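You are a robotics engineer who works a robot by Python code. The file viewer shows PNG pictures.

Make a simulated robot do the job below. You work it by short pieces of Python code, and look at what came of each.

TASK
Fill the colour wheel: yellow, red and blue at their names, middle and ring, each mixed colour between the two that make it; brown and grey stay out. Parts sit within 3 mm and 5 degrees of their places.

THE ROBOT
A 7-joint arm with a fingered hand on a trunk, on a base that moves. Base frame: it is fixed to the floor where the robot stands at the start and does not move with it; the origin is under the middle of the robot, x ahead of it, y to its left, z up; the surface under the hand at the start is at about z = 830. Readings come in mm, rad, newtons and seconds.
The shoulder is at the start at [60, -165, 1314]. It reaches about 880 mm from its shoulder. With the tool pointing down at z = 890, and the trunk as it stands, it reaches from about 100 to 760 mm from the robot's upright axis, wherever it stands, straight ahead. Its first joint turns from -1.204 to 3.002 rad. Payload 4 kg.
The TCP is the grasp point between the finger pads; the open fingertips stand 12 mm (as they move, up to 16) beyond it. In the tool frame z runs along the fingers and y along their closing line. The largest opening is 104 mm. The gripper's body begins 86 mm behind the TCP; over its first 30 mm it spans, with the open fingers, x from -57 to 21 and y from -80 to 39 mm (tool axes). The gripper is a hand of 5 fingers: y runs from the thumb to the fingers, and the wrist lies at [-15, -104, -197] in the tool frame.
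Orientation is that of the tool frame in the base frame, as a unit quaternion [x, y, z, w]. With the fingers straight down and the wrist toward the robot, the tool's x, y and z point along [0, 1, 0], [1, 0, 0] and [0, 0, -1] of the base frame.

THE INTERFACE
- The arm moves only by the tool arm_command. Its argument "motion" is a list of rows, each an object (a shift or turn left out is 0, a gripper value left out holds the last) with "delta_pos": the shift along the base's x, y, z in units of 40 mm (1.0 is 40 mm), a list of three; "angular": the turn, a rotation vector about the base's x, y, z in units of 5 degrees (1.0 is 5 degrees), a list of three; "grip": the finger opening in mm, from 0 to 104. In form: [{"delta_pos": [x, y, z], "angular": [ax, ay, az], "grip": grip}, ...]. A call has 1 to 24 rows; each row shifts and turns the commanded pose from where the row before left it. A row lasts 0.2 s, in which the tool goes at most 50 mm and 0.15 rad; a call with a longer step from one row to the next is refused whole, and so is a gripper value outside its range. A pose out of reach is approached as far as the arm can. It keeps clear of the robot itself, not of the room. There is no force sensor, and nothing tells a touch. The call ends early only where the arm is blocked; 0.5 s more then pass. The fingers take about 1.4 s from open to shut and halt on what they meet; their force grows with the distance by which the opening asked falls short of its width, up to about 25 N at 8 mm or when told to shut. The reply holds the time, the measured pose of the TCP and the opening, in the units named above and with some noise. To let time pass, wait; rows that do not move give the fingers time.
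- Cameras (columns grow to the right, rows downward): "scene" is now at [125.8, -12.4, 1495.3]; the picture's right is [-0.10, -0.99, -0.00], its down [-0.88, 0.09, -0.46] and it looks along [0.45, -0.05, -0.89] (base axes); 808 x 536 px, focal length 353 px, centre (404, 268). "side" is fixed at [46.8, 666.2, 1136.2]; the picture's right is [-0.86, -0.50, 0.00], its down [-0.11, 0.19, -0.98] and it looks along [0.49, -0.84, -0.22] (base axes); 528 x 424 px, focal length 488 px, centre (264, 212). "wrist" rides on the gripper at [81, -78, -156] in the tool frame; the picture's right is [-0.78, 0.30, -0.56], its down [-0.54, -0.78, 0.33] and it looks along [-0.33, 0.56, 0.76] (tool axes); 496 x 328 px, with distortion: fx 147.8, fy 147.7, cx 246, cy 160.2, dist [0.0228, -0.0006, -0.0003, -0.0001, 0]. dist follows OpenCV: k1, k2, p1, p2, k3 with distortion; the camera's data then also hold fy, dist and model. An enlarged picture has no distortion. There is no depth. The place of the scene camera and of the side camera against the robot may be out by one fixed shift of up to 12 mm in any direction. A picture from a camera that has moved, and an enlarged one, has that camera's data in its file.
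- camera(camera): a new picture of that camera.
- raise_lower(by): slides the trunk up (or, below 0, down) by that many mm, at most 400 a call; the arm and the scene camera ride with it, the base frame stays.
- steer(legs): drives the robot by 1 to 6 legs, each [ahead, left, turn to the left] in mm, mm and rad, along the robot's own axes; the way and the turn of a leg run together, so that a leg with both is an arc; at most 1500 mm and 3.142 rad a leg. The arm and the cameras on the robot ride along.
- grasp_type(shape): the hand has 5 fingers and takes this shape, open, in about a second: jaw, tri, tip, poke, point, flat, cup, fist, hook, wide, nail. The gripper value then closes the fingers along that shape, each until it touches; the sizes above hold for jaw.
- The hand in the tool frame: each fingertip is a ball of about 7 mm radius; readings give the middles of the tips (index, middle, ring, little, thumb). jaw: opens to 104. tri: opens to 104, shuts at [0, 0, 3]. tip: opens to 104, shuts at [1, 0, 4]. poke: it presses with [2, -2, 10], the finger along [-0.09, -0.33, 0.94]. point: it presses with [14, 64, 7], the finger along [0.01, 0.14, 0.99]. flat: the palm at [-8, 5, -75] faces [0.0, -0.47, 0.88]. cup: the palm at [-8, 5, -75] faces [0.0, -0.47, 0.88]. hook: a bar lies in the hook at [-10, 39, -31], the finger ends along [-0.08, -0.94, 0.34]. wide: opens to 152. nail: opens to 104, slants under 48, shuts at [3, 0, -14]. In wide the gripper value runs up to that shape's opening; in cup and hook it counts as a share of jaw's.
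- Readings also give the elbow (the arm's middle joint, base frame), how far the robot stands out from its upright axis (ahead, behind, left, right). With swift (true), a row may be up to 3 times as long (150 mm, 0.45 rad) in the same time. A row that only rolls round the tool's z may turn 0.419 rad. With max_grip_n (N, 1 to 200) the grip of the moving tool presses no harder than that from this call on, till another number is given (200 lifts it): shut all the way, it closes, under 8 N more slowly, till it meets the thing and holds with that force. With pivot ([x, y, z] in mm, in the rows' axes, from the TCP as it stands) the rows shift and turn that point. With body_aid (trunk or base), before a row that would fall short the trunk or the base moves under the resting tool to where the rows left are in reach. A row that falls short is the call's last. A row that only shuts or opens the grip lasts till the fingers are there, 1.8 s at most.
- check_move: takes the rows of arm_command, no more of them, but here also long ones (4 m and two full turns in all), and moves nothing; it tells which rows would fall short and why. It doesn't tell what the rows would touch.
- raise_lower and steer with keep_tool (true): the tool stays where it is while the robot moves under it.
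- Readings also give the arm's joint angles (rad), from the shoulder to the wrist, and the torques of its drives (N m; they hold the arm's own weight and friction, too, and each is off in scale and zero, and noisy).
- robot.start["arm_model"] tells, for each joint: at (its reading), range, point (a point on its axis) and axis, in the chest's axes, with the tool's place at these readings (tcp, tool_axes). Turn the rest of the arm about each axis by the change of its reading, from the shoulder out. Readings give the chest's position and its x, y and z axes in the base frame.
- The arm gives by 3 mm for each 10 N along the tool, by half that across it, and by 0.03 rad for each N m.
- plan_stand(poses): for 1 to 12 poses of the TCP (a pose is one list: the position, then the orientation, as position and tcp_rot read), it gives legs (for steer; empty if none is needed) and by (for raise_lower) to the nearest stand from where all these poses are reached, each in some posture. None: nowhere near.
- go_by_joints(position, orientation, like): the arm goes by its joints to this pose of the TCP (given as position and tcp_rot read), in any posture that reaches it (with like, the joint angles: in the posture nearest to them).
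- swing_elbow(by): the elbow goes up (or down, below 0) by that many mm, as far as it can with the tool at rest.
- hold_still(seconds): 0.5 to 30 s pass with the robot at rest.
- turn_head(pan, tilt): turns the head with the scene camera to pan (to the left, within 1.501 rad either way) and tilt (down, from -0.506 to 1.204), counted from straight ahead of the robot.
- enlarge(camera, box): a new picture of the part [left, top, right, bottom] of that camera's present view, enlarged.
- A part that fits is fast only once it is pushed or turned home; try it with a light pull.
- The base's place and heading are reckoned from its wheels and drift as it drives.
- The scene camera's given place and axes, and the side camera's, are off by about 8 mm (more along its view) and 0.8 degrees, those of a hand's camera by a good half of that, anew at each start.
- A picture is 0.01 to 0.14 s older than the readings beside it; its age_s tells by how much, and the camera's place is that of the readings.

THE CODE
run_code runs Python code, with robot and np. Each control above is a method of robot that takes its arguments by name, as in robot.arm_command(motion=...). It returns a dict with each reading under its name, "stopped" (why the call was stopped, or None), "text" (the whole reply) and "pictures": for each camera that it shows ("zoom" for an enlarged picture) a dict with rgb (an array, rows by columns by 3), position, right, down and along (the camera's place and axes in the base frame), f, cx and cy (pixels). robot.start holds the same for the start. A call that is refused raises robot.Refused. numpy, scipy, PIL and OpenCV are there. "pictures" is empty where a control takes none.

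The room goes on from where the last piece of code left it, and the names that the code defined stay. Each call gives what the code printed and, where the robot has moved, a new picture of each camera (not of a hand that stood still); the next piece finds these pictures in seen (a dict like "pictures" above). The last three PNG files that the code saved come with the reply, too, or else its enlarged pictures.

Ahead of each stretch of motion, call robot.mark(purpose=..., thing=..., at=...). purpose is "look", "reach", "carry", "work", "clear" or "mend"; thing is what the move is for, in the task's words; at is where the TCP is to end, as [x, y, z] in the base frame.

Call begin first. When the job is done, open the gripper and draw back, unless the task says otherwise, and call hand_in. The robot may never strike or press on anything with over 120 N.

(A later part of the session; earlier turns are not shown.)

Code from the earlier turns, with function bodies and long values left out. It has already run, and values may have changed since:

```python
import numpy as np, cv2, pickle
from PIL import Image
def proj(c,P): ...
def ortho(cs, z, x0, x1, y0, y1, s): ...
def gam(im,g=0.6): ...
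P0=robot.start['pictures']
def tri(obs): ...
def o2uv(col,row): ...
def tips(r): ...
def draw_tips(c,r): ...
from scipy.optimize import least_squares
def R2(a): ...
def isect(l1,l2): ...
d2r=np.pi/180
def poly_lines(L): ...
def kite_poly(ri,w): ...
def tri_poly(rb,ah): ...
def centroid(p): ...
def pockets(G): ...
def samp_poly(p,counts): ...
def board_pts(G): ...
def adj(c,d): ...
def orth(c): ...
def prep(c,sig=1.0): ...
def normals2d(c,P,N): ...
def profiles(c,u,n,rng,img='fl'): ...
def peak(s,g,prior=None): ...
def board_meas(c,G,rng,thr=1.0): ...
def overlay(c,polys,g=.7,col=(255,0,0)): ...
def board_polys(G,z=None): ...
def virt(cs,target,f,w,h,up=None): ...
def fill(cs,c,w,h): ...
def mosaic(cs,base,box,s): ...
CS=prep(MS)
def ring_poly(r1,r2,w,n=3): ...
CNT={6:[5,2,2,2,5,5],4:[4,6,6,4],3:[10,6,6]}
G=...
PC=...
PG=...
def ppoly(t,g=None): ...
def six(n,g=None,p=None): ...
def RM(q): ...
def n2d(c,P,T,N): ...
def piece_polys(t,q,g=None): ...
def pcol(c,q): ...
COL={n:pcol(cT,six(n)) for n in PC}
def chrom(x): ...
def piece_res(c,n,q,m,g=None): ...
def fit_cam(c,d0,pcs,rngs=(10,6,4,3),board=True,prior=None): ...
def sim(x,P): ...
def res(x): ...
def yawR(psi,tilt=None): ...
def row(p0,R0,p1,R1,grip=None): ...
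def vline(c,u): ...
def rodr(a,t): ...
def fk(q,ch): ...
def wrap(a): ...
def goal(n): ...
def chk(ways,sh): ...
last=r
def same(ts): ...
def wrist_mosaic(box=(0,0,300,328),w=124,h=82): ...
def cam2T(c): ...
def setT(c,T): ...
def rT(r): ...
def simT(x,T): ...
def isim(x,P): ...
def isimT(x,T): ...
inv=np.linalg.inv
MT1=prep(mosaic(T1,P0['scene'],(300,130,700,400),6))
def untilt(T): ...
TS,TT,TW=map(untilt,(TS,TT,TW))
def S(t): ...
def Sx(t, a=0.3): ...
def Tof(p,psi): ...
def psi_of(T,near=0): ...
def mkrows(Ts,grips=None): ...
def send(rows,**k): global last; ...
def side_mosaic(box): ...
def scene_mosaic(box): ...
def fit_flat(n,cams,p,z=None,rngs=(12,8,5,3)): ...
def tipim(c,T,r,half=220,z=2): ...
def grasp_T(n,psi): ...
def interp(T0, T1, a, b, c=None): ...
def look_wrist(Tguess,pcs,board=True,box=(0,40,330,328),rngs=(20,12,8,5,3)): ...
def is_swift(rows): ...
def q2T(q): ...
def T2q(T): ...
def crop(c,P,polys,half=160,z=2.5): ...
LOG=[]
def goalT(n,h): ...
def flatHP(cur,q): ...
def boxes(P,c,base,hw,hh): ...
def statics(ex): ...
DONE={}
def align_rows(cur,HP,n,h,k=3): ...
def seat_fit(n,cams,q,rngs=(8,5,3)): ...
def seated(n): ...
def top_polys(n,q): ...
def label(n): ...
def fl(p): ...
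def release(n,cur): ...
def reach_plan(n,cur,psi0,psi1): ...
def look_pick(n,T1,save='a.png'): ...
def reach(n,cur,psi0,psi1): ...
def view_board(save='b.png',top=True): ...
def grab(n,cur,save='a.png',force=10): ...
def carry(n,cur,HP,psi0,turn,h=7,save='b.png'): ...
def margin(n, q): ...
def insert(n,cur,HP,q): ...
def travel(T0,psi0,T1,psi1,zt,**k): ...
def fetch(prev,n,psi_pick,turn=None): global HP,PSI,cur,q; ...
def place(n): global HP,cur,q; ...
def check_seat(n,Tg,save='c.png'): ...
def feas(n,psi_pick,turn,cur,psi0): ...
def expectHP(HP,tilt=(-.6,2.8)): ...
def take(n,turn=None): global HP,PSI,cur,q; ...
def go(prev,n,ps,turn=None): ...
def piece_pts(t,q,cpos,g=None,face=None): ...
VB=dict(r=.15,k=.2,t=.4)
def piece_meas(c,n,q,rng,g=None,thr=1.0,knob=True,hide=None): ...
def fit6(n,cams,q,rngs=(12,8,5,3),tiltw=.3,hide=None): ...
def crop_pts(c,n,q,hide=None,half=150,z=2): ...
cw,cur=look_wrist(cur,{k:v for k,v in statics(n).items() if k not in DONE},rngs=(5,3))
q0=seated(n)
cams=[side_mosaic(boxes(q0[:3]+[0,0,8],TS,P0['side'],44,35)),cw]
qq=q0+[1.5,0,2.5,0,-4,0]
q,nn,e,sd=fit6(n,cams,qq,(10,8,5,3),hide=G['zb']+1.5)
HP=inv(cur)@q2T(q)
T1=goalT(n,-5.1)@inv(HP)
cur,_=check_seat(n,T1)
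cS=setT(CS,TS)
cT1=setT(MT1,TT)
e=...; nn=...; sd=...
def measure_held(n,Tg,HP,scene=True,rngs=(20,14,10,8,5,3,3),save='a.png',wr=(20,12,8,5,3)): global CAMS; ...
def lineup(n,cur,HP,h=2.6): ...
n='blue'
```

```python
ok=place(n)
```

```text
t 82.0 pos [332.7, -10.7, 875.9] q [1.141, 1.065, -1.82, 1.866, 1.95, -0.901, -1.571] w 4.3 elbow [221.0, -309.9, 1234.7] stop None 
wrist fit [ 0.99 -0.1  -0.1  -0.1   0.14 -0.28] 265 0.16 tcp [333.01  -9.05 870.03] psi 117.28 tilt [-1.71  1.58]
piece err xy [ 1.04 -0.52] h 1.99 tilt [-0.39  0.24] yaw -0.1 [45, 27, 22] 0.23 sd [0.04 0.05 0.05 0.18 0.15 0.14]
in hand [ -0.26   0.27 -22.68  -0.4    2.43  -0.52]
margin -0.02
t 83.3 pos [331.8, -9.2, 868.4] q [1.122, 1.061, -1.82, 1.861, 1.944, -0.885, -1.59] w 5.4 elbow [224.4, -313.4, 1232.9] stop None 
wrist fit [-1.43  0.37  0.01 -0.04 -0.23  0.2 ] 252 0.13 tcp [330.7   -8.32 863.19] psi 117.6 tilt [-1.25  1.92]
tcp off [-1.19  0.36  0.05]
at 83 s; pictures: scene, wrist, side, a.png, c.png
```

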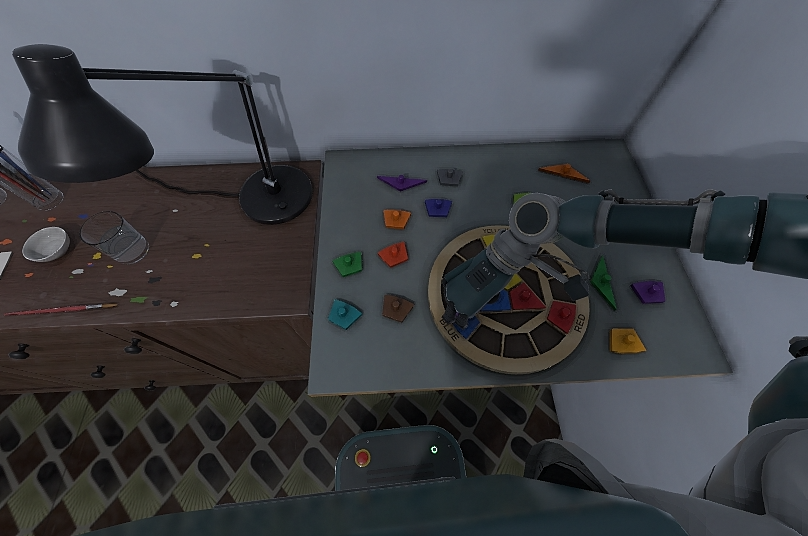

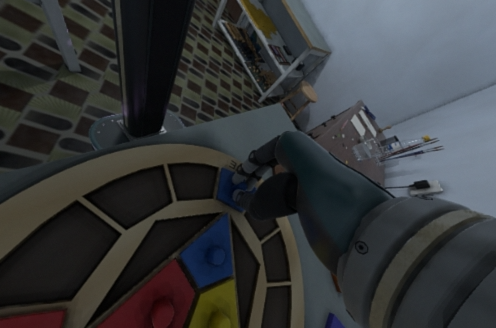

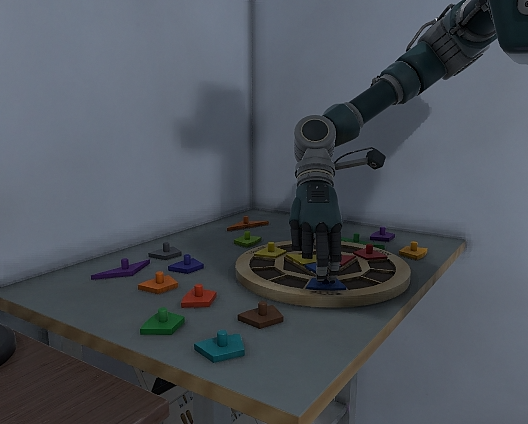

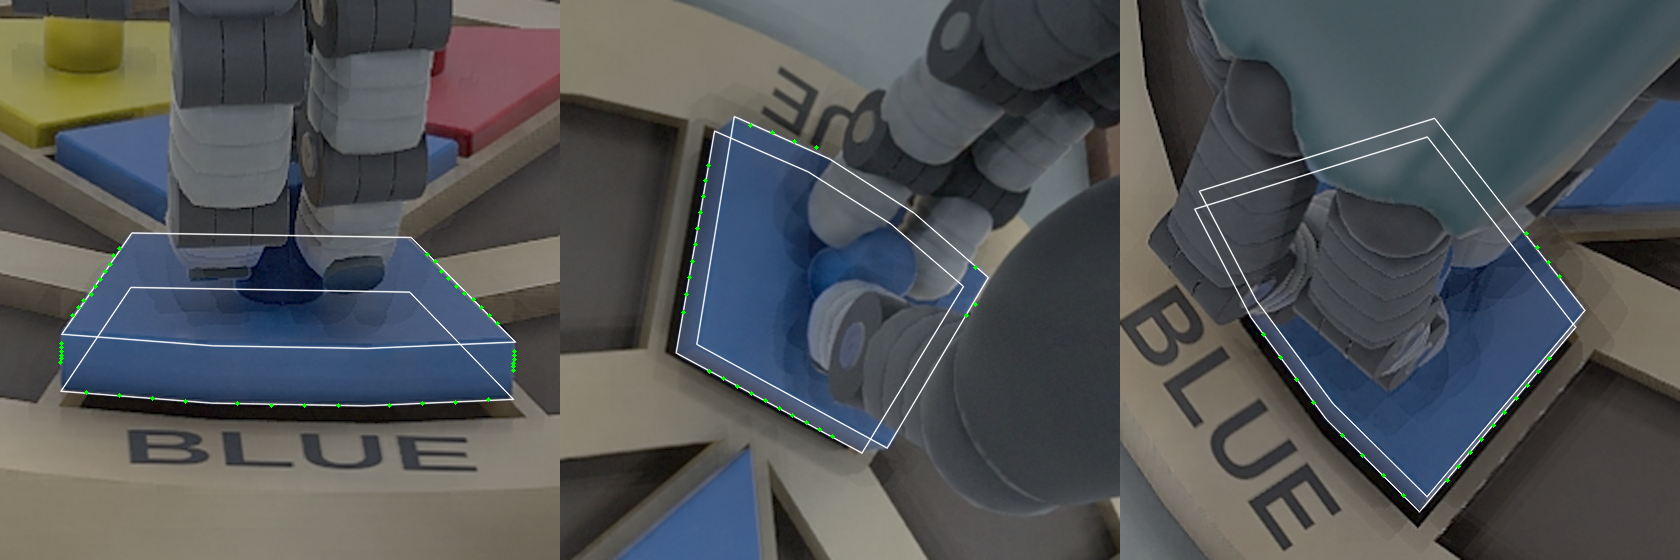

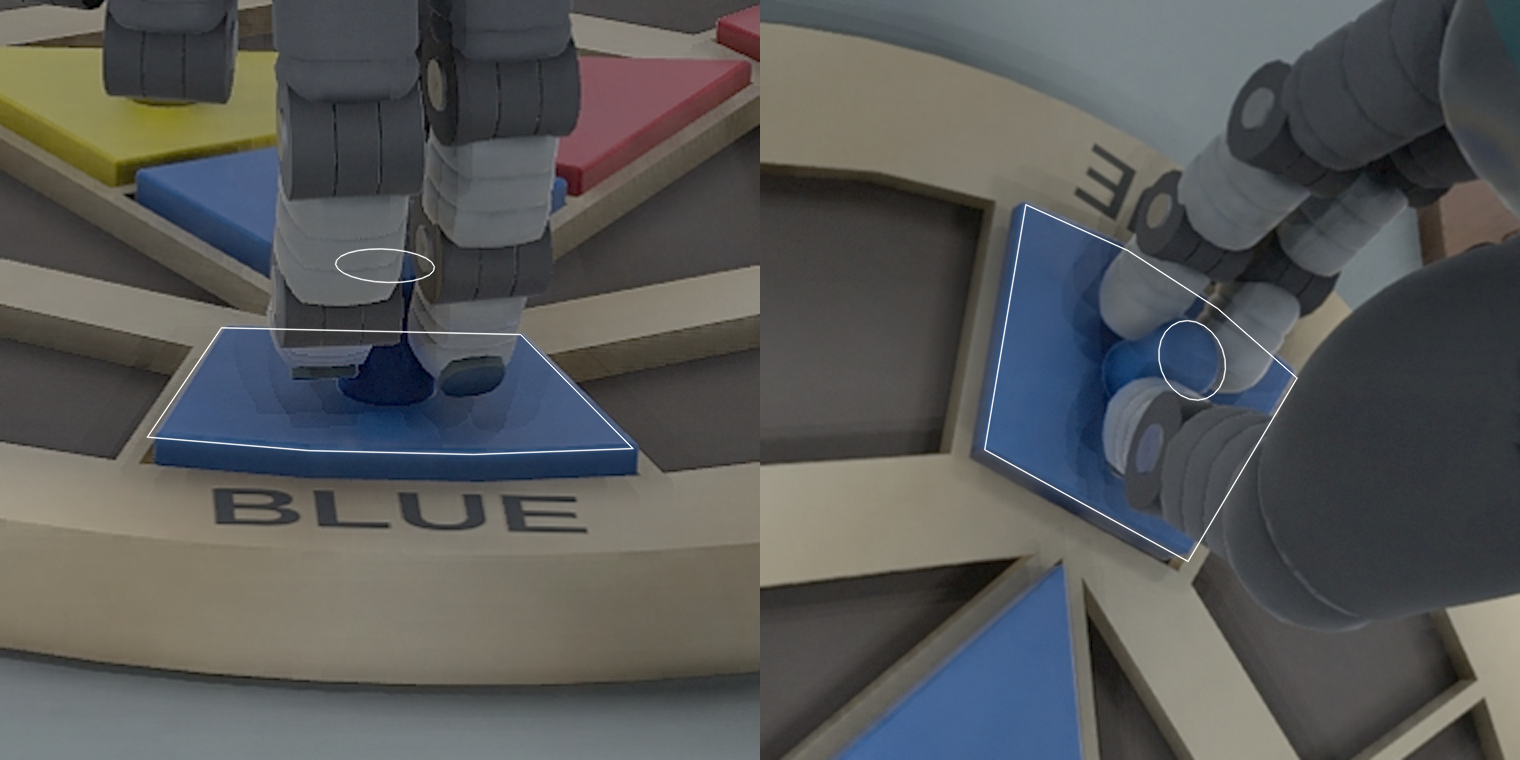

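```python
n='orange';ok=go('blue',n,75)
```

```text
t 85.0 pos [331.8, -9.1, 868.0] q [1.122, 1.059, -1.82, 1.859, 1.944, -0.885, -1.59] w 26.9 elbow [219.4, -309.0, 1228.0] stop None 
t 87.9 pos [579.7, 90.2, 874.8] q [1.234, 0.574, -1.763, 1.243, 1.979, -0.648, -0.956] w 34.5 elbow [336.3, -192.3, 1211.9] stop None 
wrist fit [ 0.44 -1.21  0.18  0.31  0.07  0.07] 278 0.42 tcp [583.75  94.41 869.35] psi 75.07 tilt [-0.07  0.31]
orange moved by [-0.05 -0.06  0.08] [64, 47] 0.27 tcp off [ 0.17 -0.22  0.35]
t 90.6 pos [580.6, 92.1, 853.3] q [1.187, 0.543, -1.747, 1.185, 1.977, -0.642, -0.993] w 5.0 elbow [341.5, -180.9, 1197.5] stop None 
[[7.7, 7.2, 4.1], [-8.6, 9.6, 3.4], [0.2, -10.9, 3.7]]
wrist fit [ 0.97  1.23 -0.6  -0.23  0.21 -0.04] 259 0.41 tcp [583.94  95.08 847.12] psi 75.03 tilt [-0.21 -0.23]
gripped [ 1.09 -0.68  0.11 -0.35  0.64  0.44] [47, 25] 0.26 tcp off [ 0.41  0.51 -1.17]
in hand [ -0.47  -1.31 -20.51   0.38   0.22 -87.53]
t 94.5 pos [425.9, -197.3, 877.6] q [1.176, 1.44, -1.951, 1.836, 0.934, -0.175, 0.394] w 5.0 elbow [114.7, -356.9, 1285.8] stop None 
wrist fit [ 0.13  1.16  0.45 -0.36  0.15  0.25] 563 0.22 tcp [ 428.2  -198.43  873.31] psi 24.66 tilt [2.15 1.35]
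piece err xy [0.56 1.23] h 8.18 tilt [ 0.22 -0.77] yaw -1.26 [48, 25, 27] 0.21 sd [0.05 0.05 0.05 0.14 0.15 0.14]
in hand [ -0.29  -1.27 -19.75  -0.46   1.73 -89.03]
at 95 s; pictures: scene, wrist, side, a.png, b.png
```

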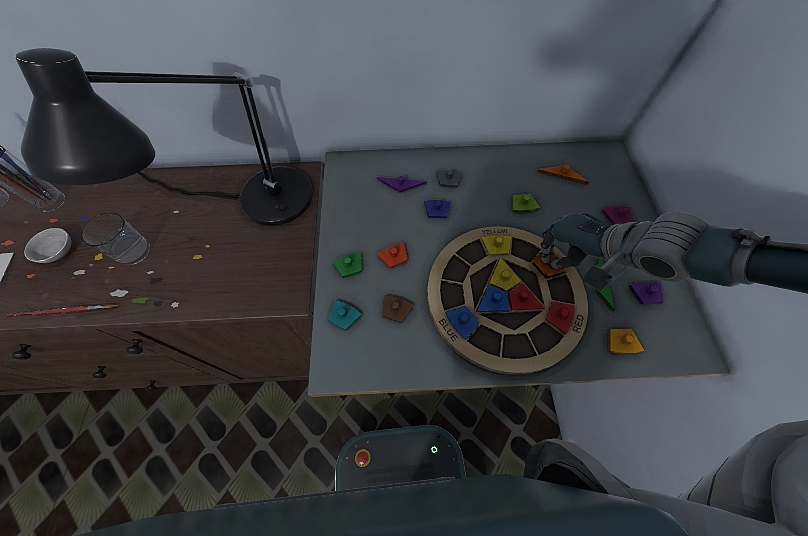

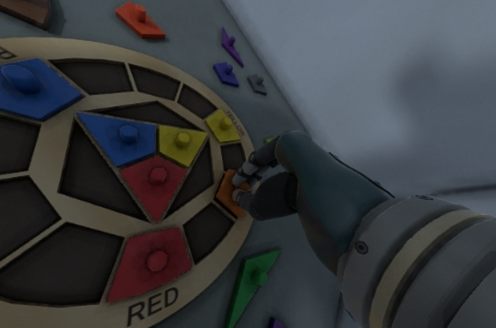

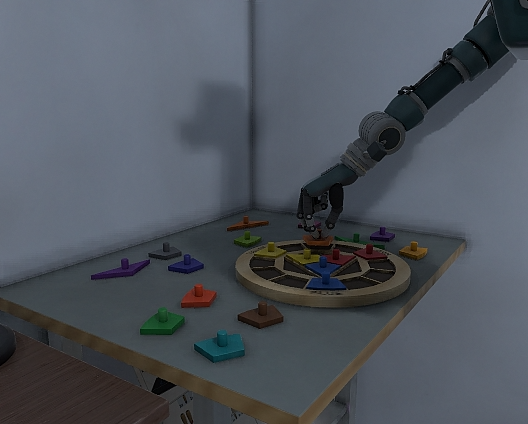

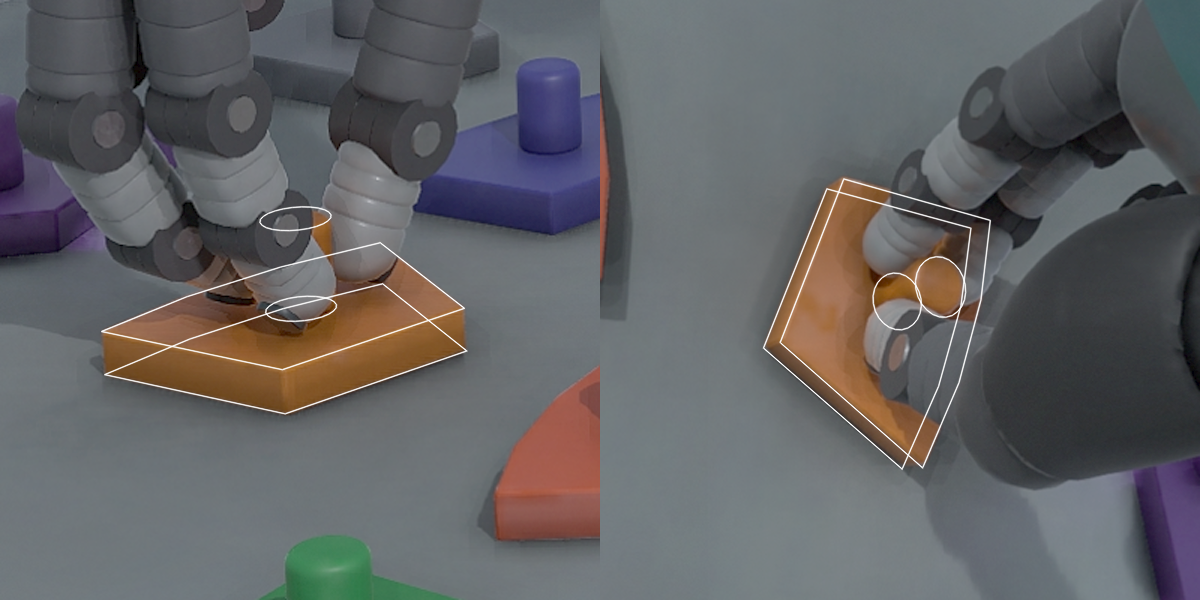

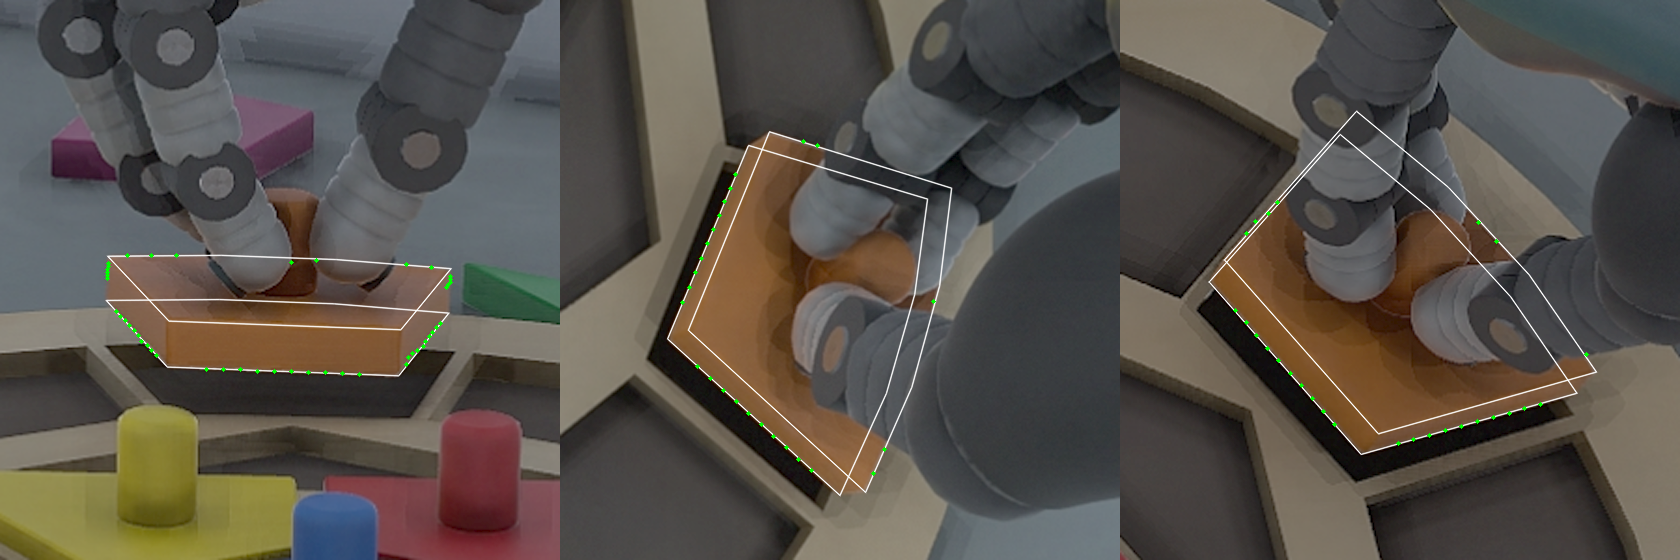

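```python
print(last['trunk travel left (down, up)'],last['stands out'])
ok=place(n)
```

```text
[-809.0, 101.0] [478.0, 240.0, 240.0, 569.0]
t 95.4 pos [425.9, -198.4, 871.3] q [1.225, 1.424, -2.014, 1.81, 1.061, -0.155, 0.265] w 5.0 elbow [118.7, -357.6, 1289.2] stop None 
wrist fit [-0.23 -0.6  -0.34  0.36 -0.18 -0.21] 548 0.21 tcp [ 428.04 -199.59  867.52] psi 25.69 tilt [1.54 1.52]
piece err xy [0.39 0.09] h 2.05 tilt [ 0.31 -0.24] yaw -0.3 [45, 25, 28] 0.22 sd [0.05 0.06 0.05 0.15 0.15 0.17]
in hand [ -0.16  -1.39 -20.1   -0.53   1.7  -89.12]
margin 0.31
t 96.4 pos [426.5, -198.6, 865.9] q [1.187, 1.41, -1.988, 1.794, 1.005, -0.15, 0.316] w 4.9 elbow [123.2, -353.0, 1279.3] stop None 
wrist fit [ 0.4   0.57 -0.1  -0.1  -0.17 -0.26] 539 0.2 tcp [ 428.44 -199.77  860.86] psi 25.75 tilt [1.47 1.11]
tcp off [ 0.71 -0.19  0.28]
at 96 s; pictures: scene, wrist, side, a.png, c.png
```

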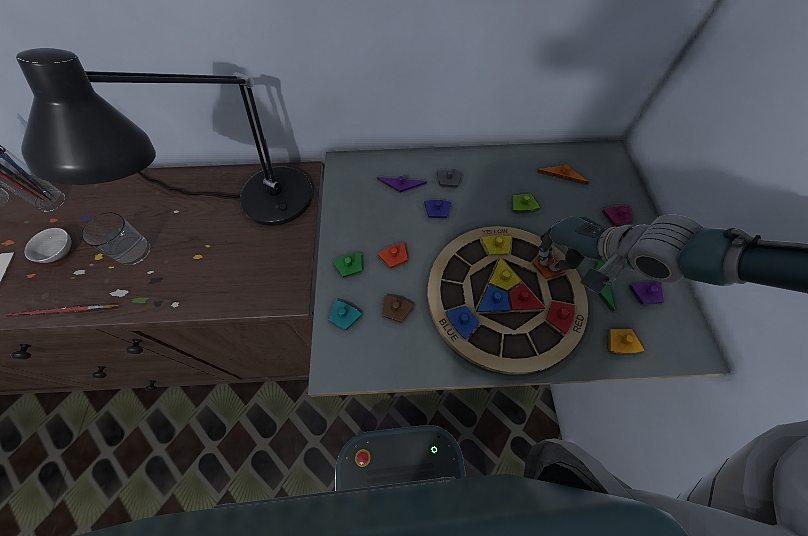

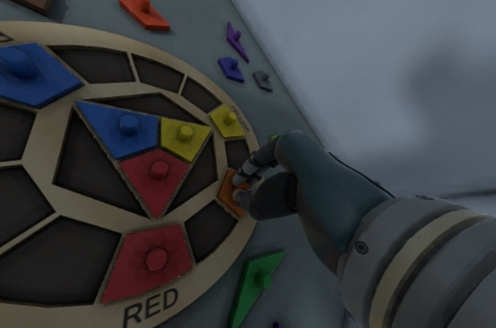

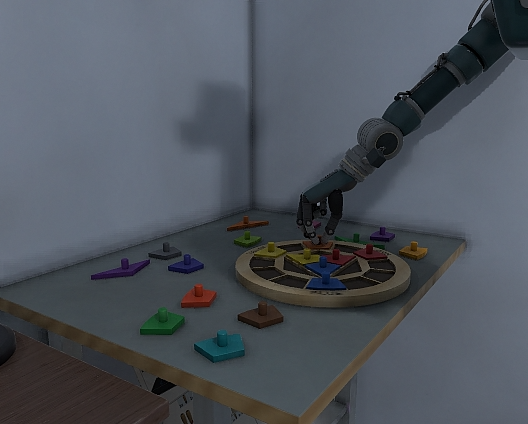

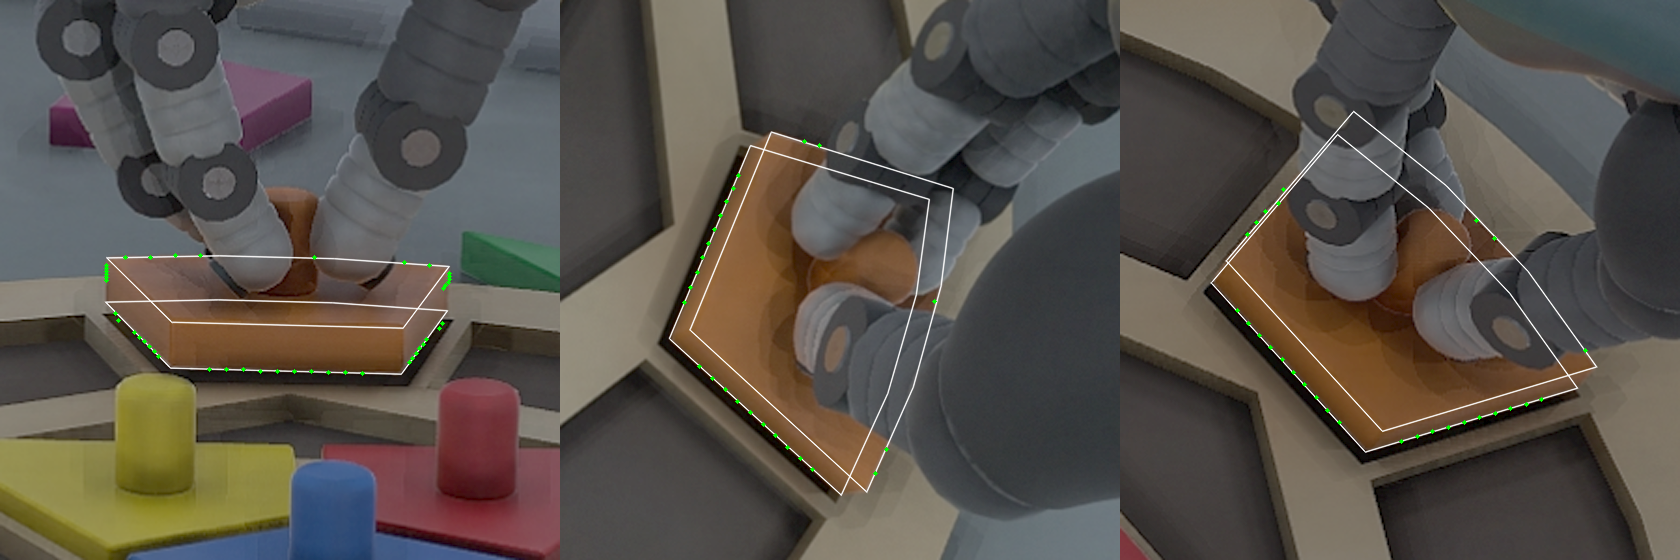

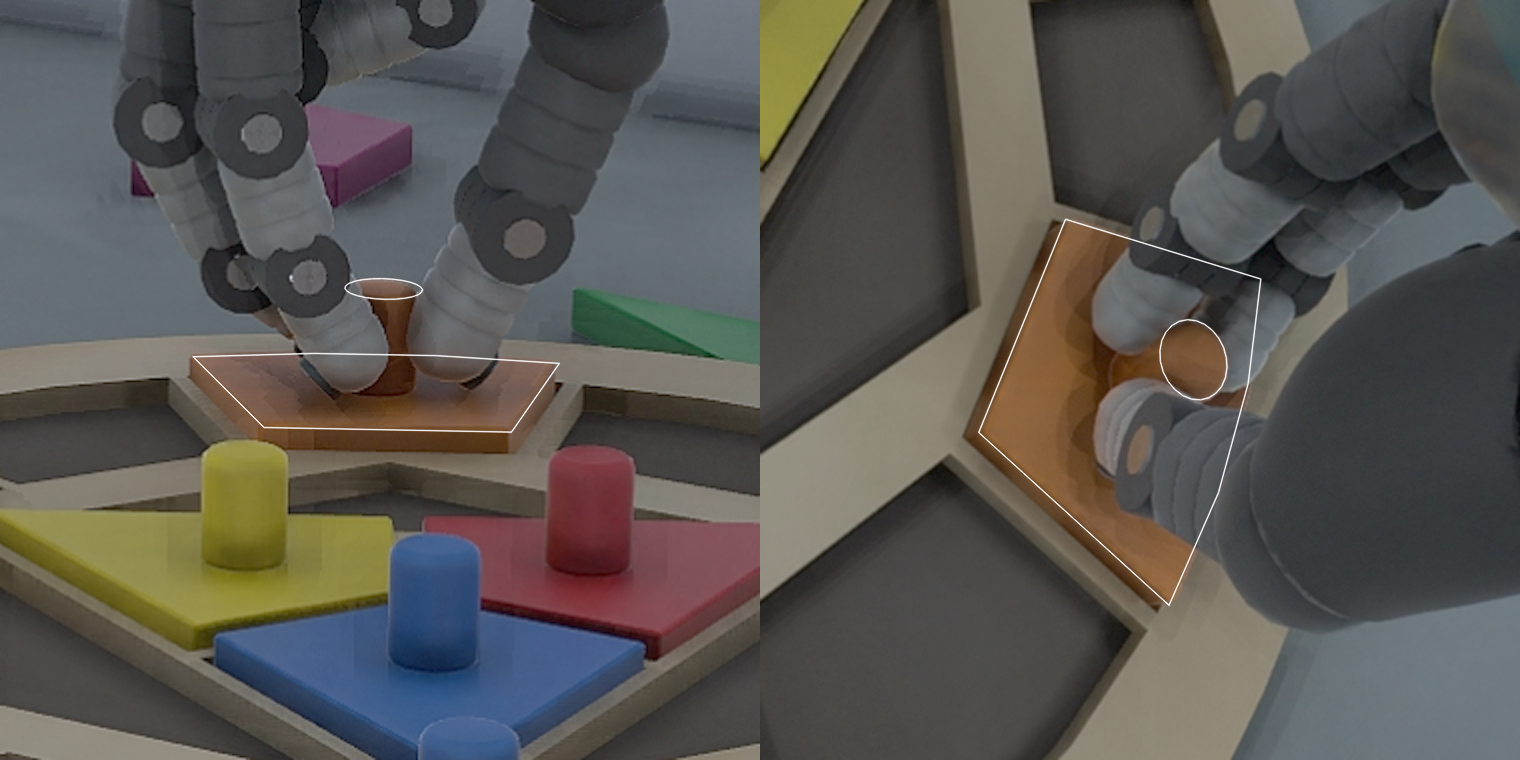

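```python
n='orange triangle';ok=go('orange',n,-15)
```

```text
t 98.0 pos [426.3, -199.1, 865.6] q [1.185, 1.41, -1.986, 1.794, 1.002, -0.15, 0.318] w 30.5 elbow [123.2, -353.0, 1279.3] stop None 
t 101.6 pos [669.3, -316.3, 874.9] q [1.244, 0.841, -1.854, 0.806, 1.494, -0.422, 0.419] w 35.6 elbow [285.4, -262.7, 1232.1] stop None 
wrist fit [-3.41  1.45 -0.79 -0.83 -0.34  0.47] 99 0.19 tcp [ 674.91 -318.47  869.95] psi -14.52 tilt [ 0.34 -0.83]
orange triangle moved by [ 0.26 -0.12  0.03] [66, 38] 0.27 tcp off [-1.65 -0.41  0.95]
t 103.8 pos [672.1, -316.8, 852.5] q [1.159, 0.764, -1.777, 0.644, 1.648, -0.414, 0.227] w 4.5 elbow [296.0, -245.3, 1211.6] stop None 
[[8.7, 9.8, 5.6], [-8.9, 6.2, 3.4], [-0.2, -13.8, 3.3]]
wrist fit [ 2.82 -2.52  0.12  0.27  0.39 -0.28] 91 0.19 tcp [ 678.07 -320.19  847.59] psi -14.8 tilt [-0.39  0.27]
gripped [ 0.28  0.05  0.03 -0.01  0.13  0.27] [52, 22] 0.2 tcp off [ 1.25 -2.01 -0.7 ]
in hand [ -0.9    1.38 -21.08  -0.21  -0.33 -10.15]
t 107.7 pos [402.7, -152.2, 879.4] q [1.161, 1.124, -1.962, 2.133, 0.372, -1.484, 2.318] w 3.7 elbow [209.0, -319.1, 1241.9] stop None 
wrist fit [ 0.18 -0.79  1.18  0.57  0.04 -0.11] 428 0.19 tcp [ 403.63 -153.53  875.54] psi -53.1 tilt [ 2.12 -1.31]
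piece err xy [ 0.01 -0.36] h 6.17 tilt [13.24 10.11] yaw 5.86 [50, 19, 2] 0.24 sd [0.11 0.09 0.05 0.15 0.11 0.25]
in hand [ -0.79   0.52 -24.    -1.02  18.98  -4.3 ]
at 108 s; pictures: scene, wrist, side, a.png, b.png
```

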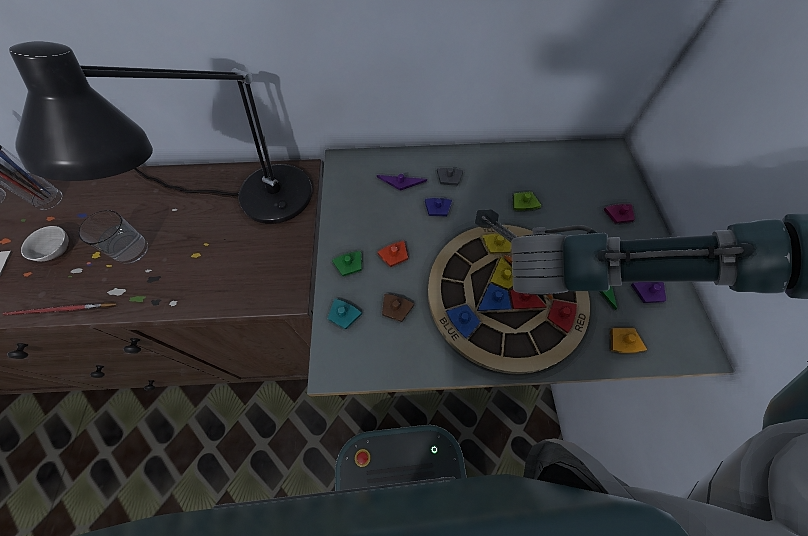

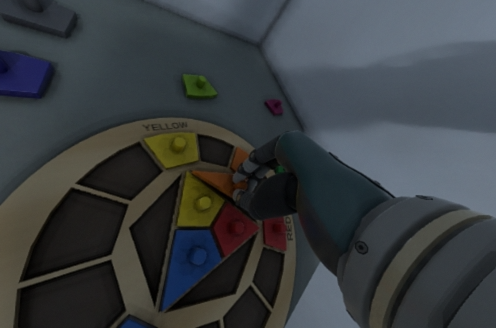

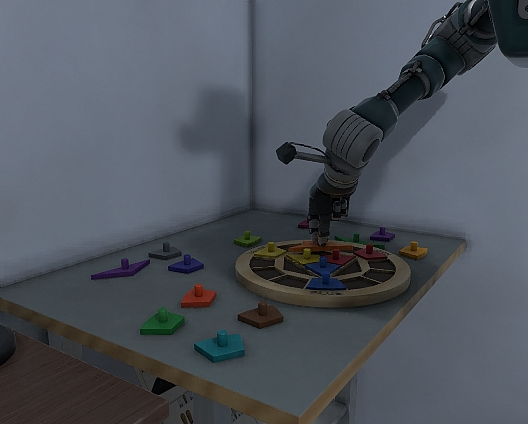

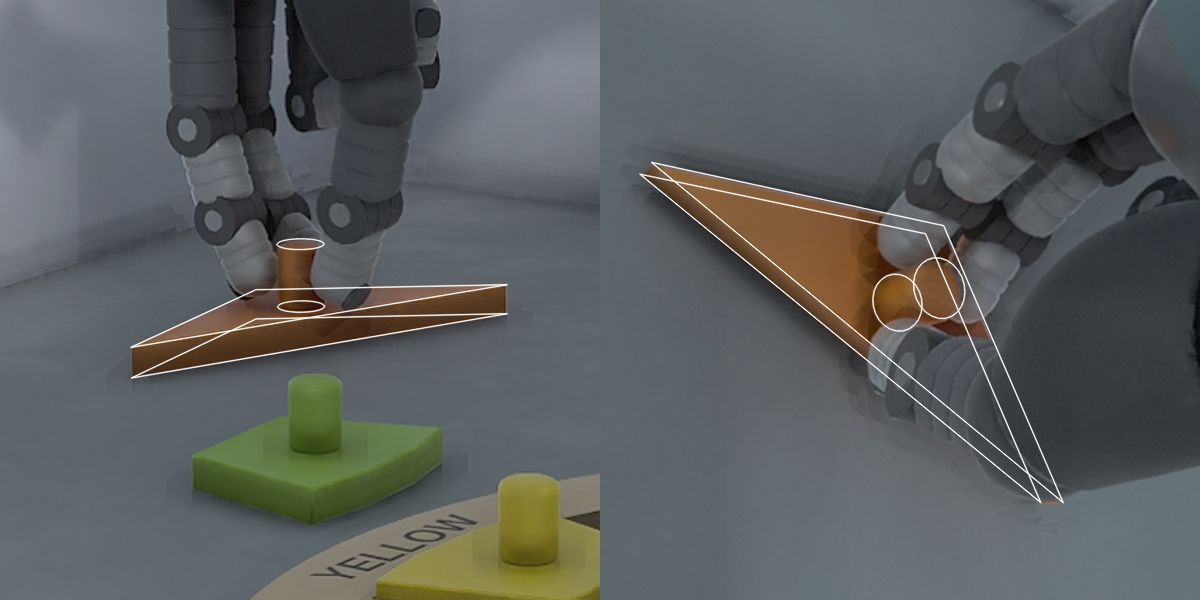

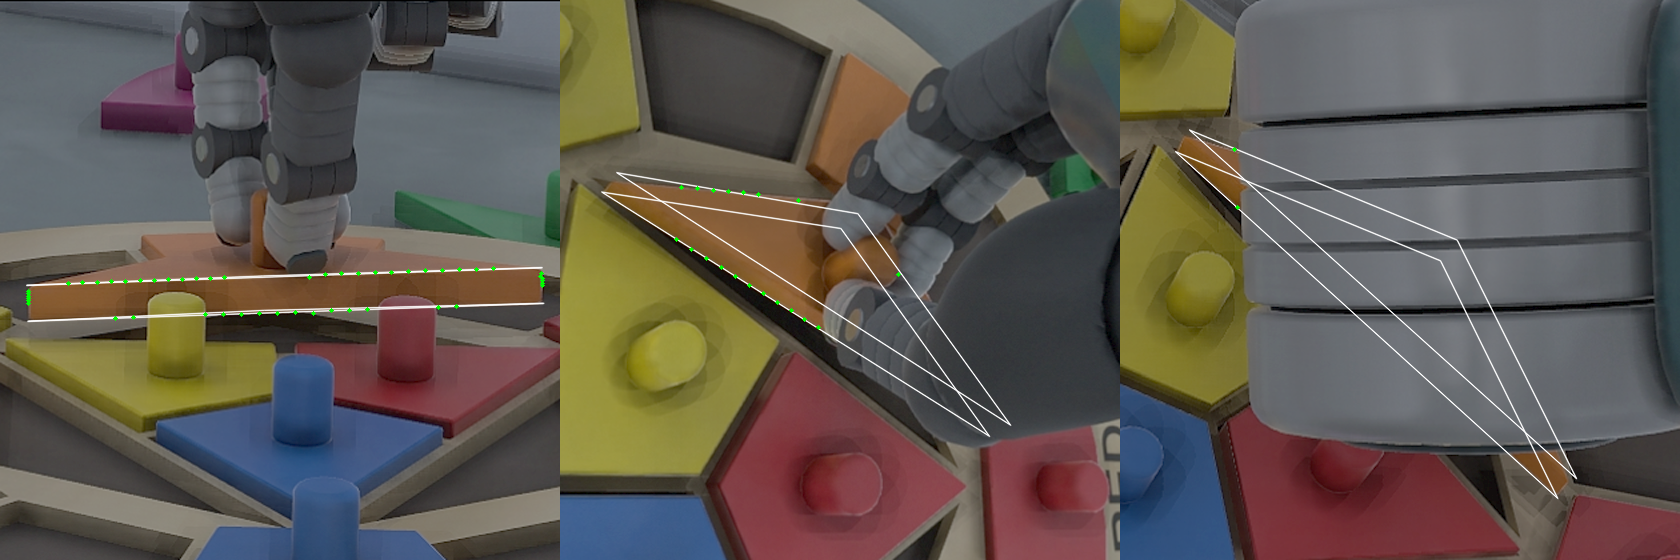

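```python
def front_pts(t,q,cpos,sel=None):
    pp=ppoly(t);P,N=samp_poly(pp,[k*2 for k in CNT[len(pp)]]);M=RM(q);cl=(cpos-q[:3])@M
    if sel is None:
        w=cl[:2]-P;sel=((w*N).sum(1)/np.linalg.norm(np.c_[w,np.full(len(w),cl[2])],axis=1))>.3
    P,N=P[sel],N[sel];N3=np.c_[N,0*N[:,0]]
    return np.c_[P-N*.15,np.full(len(P),PG['th']-.15)]@M.T+q[:3],np.cross([0,0,1],N3)@M.T,(N3-[0,0,3])@M.T,sel
def front_meas(c,n,q,rng):
    P,T,N,sel=front_pts(PC[n][0],q,c['position'])
    if len(P)==0: return np.zeros(0,int),np.zeros((0,2)),np.zeros((0,2)),sel
    u,nn=n2d(c,P,T,N);s,pr=profiles(c,u,nn,rng+4);gr=np.linalg.norm(np.gradient(pr,axis=1),axis=2)*2
    ch=lambda x:x/(x.sum(-1,keepdims=True)+3)-1/3
    col=ch(COL[n]);sat=np.linalg.norm(col);cp=ch(pr);al=cp@col/sat**2;ac=np.linalg.norm(cp-al[...,None]*col,axis=2)/sat
    isp=np.hypot(np.clip(1-al,0,None),ac*1.2)<.62;gr=gr*np.roll(isp,7,1)*np.roll(isp,-7,1)
    d,st,ok=peak(s[8:-8],gr[:,8:-8],rng*.8);ok&=st>.7
    return np.where(ok)[0],(u+nn*d[:,None])[ok],nn[ok],sel
def fit6(n,cams,q,rngs=(12,8,5,3),tiltw=.3,hide=None):
    q=np.array(q,float);q0=q.copy();t=PC[n][0]
    for rng in rngs:
        ms=[piece_meas(c,n,q,rng,knob=False,hide=hide) for c in cams]
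        fm=[front_meas(c,n,q,rng) for c in cams[:1]] if rng<=8 else []
        tw=tiltw if rng<=5 else 1.5 if rng<=8 else 6
        def fun(q):
            r=[piece_res(c,n,q,m) for c,m in zip(cams,ms)]
            r+=[.7*((proj(c,front_pts(t,q,c['position'],m[3])[0][m[0]])-m[1])*m[2]).sum(1) for c,m in zip(cams,fm) if len(m[0])]
            r=np.concatenate(r);fs=max(.7,rng/4)
            r=np.sign(r)*fs*(np.sqrt(2*(np.sqrt(1+(r/fs)**2)-1)) if rng>=8 else np.sqrt(np.log1p((r/fs)**2)))
            return np.r_[r,(q-q0)*np.array([.1,.1,.1,tw,tw,.05])]
        f=least_squares(fun,q);q=f.x
    sd=np.sqrt(np.diag(np.linalg.pinv(f.jac.T@f.jac)))*.5
    return q,[len(m[0]) for m in ms+fm],round(float(np.median(abs(f.fun))),2),sd
g=goal(n);qi=T2q(goalT(n,10))
for dq in([0,0,0,0,0,0],[1,1,0,1,1,3],[-1,-1,-1,-1,-1,-3]):
    q,nn,e,sd=fit6(n,CAMS,qi+dq,(14,10,8,5,3,3));print(q-T2q(goalT(n,0)),nn,e,sd)
HP=inv(cur)@q2T(q);print(T2q(Tof([0,0,0],0)@HP))
Image.fromarray(np.hstack([crop_pts(c,n,q,None,210,1.9) for c in CAMS[:2]])).save('a.png');Image.fromarray(crop_pts(CAMS[2],n,q,None,210,1.9)).save('b.png')
```

```text
[ 0.39 -0.63  9.58 -0.46  1.25  6.06] [39, 22, 2, 20] 0.31 [0.07 0.07 0.06 0.27 0.18 0.15]
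[ 0.39 -0.63  9.57 -0.41  1.27  6.09] [39, 22, 2, 20] 0.32 [0.07 0.07 0.06 0.27 0.19 0.16]
[ 0.39 -0.63  9.58 -0.52  1.22  6.06] [39, 22, 2, 20] 0.32 [0.07 0.07 0.06 0.27 0.19 0.15]
[ -0.21   0.72 -20.6   -2.19   2.64  -3.94]
at 108 s; pictures: a.png, b.png
```

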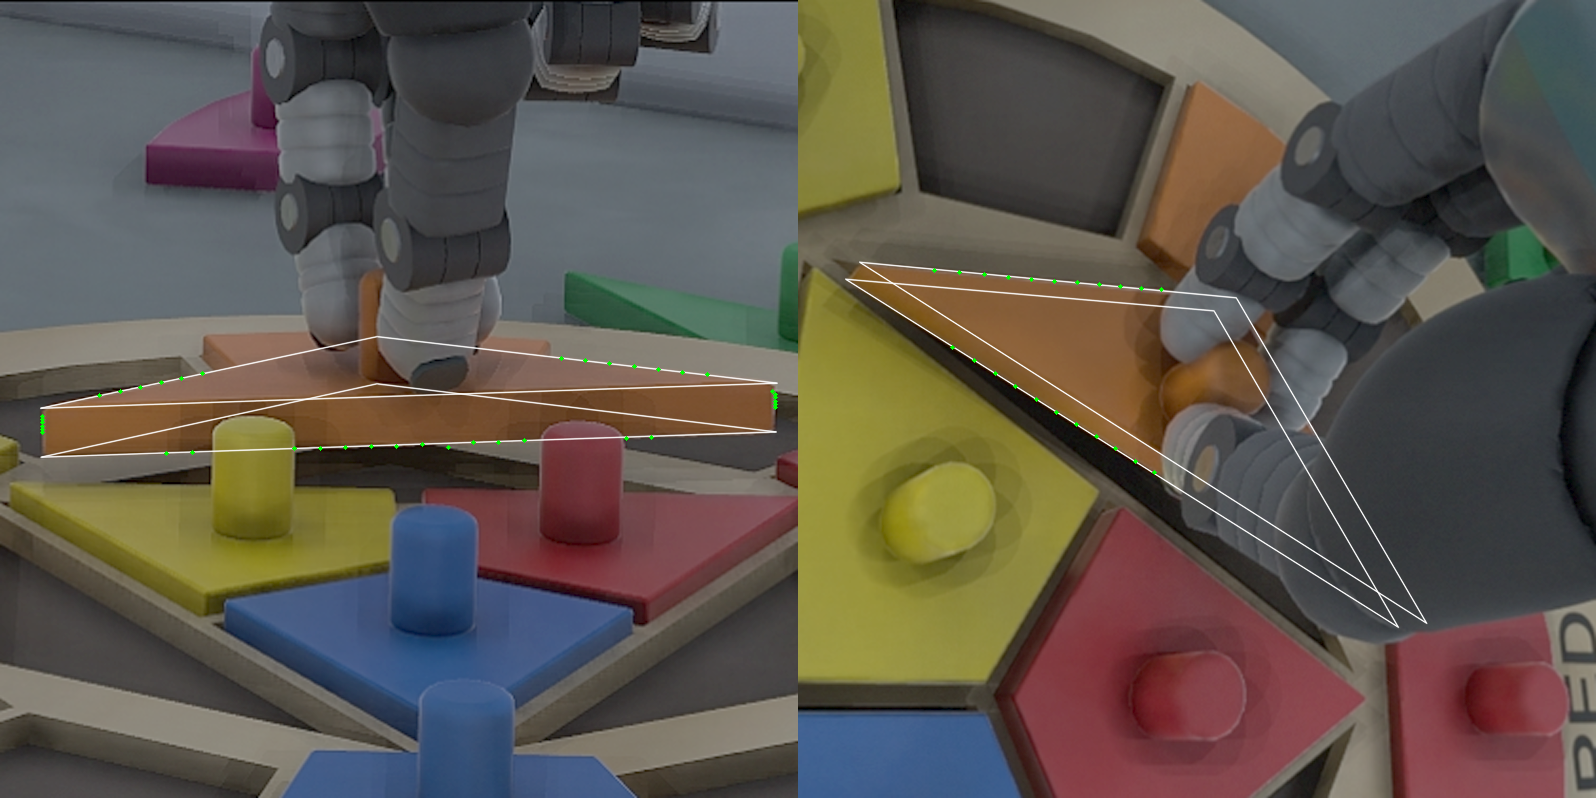

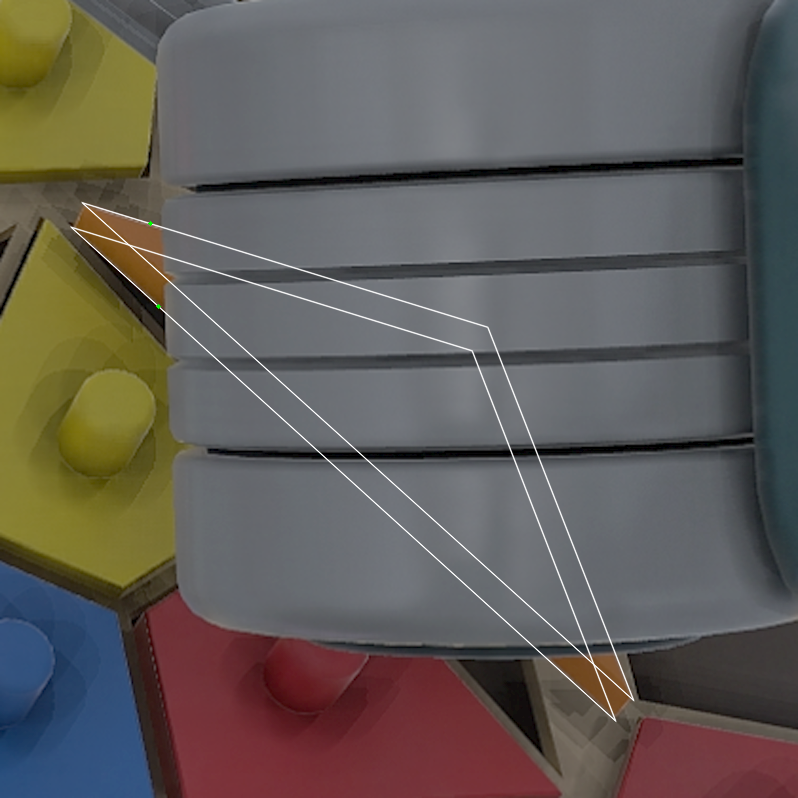

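```python
def goal(n):
    t,k=PC[n][:2]
    a=G['phi']+(-30*k if t=='r' else -120*(k-12) if t=='k' else -60-120*(k-15));r=PG['u'+t]-(.2 if t!='k' else 0)
    return np.array([G['bx']+r*np.cos(a*d2r),G['by']+r*np.sin(a*d2r),wrap(a)])
cur,HP,q=lineup(n,cur,HP,2.8)
```

```text
t 108.5 pos [399.0, -151.9, 872.7] q [1.126, 1.094, -1.936, 2.11, 0.394, -1.532, 2.419] w 5.0 elbow [211.2, -316.4, 1231.1] stop None 
wrist fit [-1.1  -0.29  0.27  0.11 -0.03  0.11] 416 0.2 tcp [ 401.87 -152.75  868.78] psi -59.12 tilt [ 3.26 -1.03]
piece err xy [-0.57  1.09] h 3.11 tilt [ 1.31 -1.05] yaw 1.55 [37, 25, 1, 17] 0.33 sd [0.06 0.07 0.05 0.28 0.16 0.13]
in hand [ -0.99   1.49 -20.35  -0.7    3.14  -2.54]
margin -2.19
at 109 s; pictures: scene, wrist, side, a.png
```

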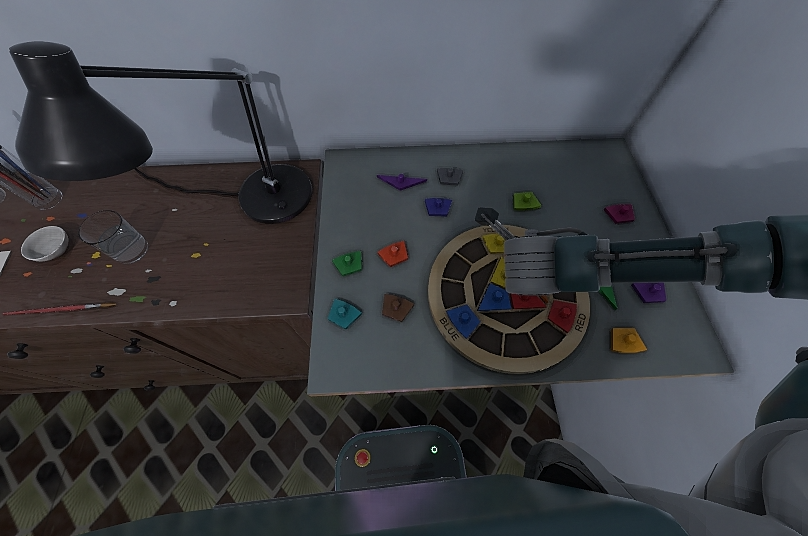

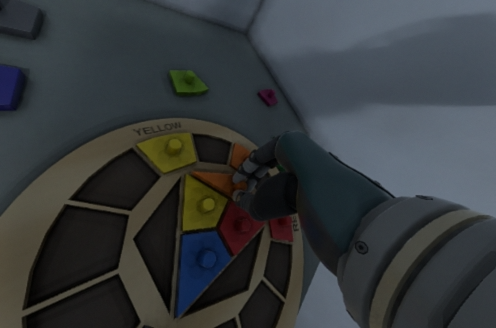

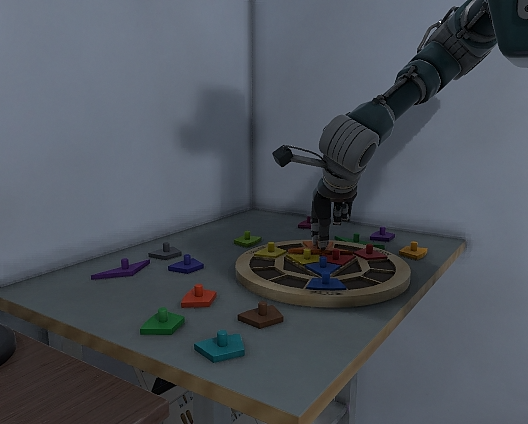

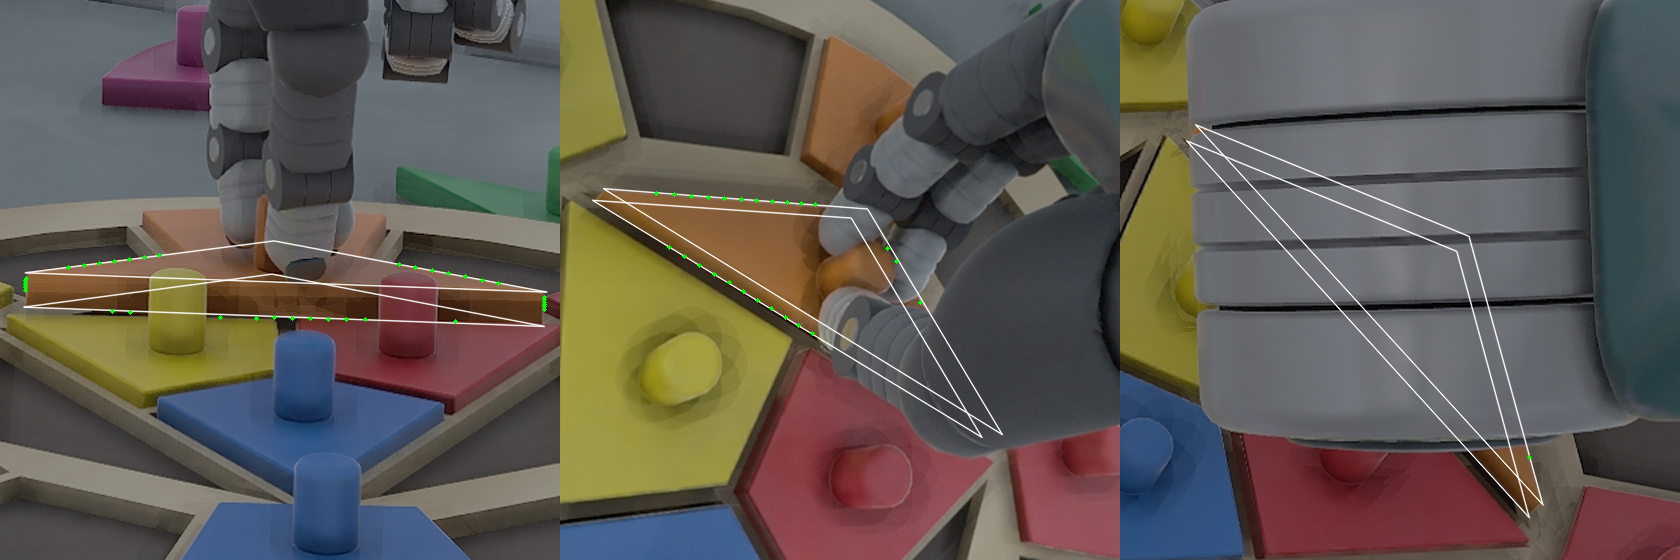

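```python
_sp=samp_poly
def samp_poly(p,counts):
    if len(p)==3 and counts[0]>10:
        P=[];N=[]
        for i,k in enumerate((34,20,20)):
            a,b=p[i],p[(i+1)%3];t=np.linspace(.05,.95,k);e=(b-a)/np.linalg.norm(b-a)
            P.append(a+(b-a)*t[:,None]);N.append(np.tile([e[1],-e[0]],(k,1)))
        return np.vstack(P),np.vstack(N)
    return _sp(p,counts)
_pm=piece_meas
def hidden(c,P,n):
    # points that lie behind the bodies of placed pieces or the board, seen from c
    d=c['position']-P;out=P[:,2]<G['zb']-.3
    for k,qk in DONE.items():
        if k==n: continue
        zt=qk[2]+PG['th']+.8;t=(zt-P[:,2])/d[:,2];poly=piece_polys(PC[k][0],qk)[1][:,:2].astype(np.float32)
        for j in np.where(t>0)[0]:
            for f in(.33,.66,1):
                if cv2.pointPolygonTest(poly,tuple(map(float,(P[j]+d[j]*t[j]*f)[:2])),False)>0: out[j]=True
    return out
def piece_meas(c,n,q,rng,g=None,thr=1.0,knob=True,hide=None):
    i,u,nn,face=_pm(c,n,q,rng,g,thr,knob,hide)
    if len(i) and np.hypot(q[0]-G['bx'],q[1]-G['by'])<140 and q[2]<G['zb']+14:
        k=~hidden(c,piece_pts(PC[n][0],q,c['position'],g,face)[0][i],n);i,u,nn=i[k],u[k],nn[k]
    return i,u,nn,face
for dq in([0,0,0,0,0,0],[.5,-.5,0,-1,1,-1.5]):
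    q_,nn,e,sd=fit6(n,CAMS,q+dq,(8,5,3,3));print(q_-T2q(goalT(n,0)),nn,e,sd)
q=q_;HP=inv(cur)@q2T(q);print(T2q(Tof([0,0,0],0)@HP),margin(n,q),last['fingertips'])
Image.fromarray(np.hstack([crop_pts(c,n,q,None,210,1.9) for c in CAMS[:2]])).save('a.png');Image.fromarray(crop_pts(CAMS[2],n,q,None,210,2.5)).save('b.png')
```

```text
[-0.58  1.1   3.16  1.3  -1.06  1.56] [46, 37, 8, 30] 0.28 [0.05 0.05 0.04 0.19 0.11 0.06]
[-0.59  1.09  3.16  1.3  -1.06  1.56] [46, 37, 8, 30] 0.28 [0.05 0.05 0.04 0.19 0.11 0.06]
[ -0.99   1.48 -20.3   -0.69   3.13  -2.52] -2.2168261606931483 [[8.7, 9.2, 4.3], [-8.9, 6.0, 3.3], [-25.3, -4.3, -65.1], [-36.6, -5.1, -71.1], [0.2, -11.2, 2.1]]
at 109 s; pictures: a.png, b.png
```

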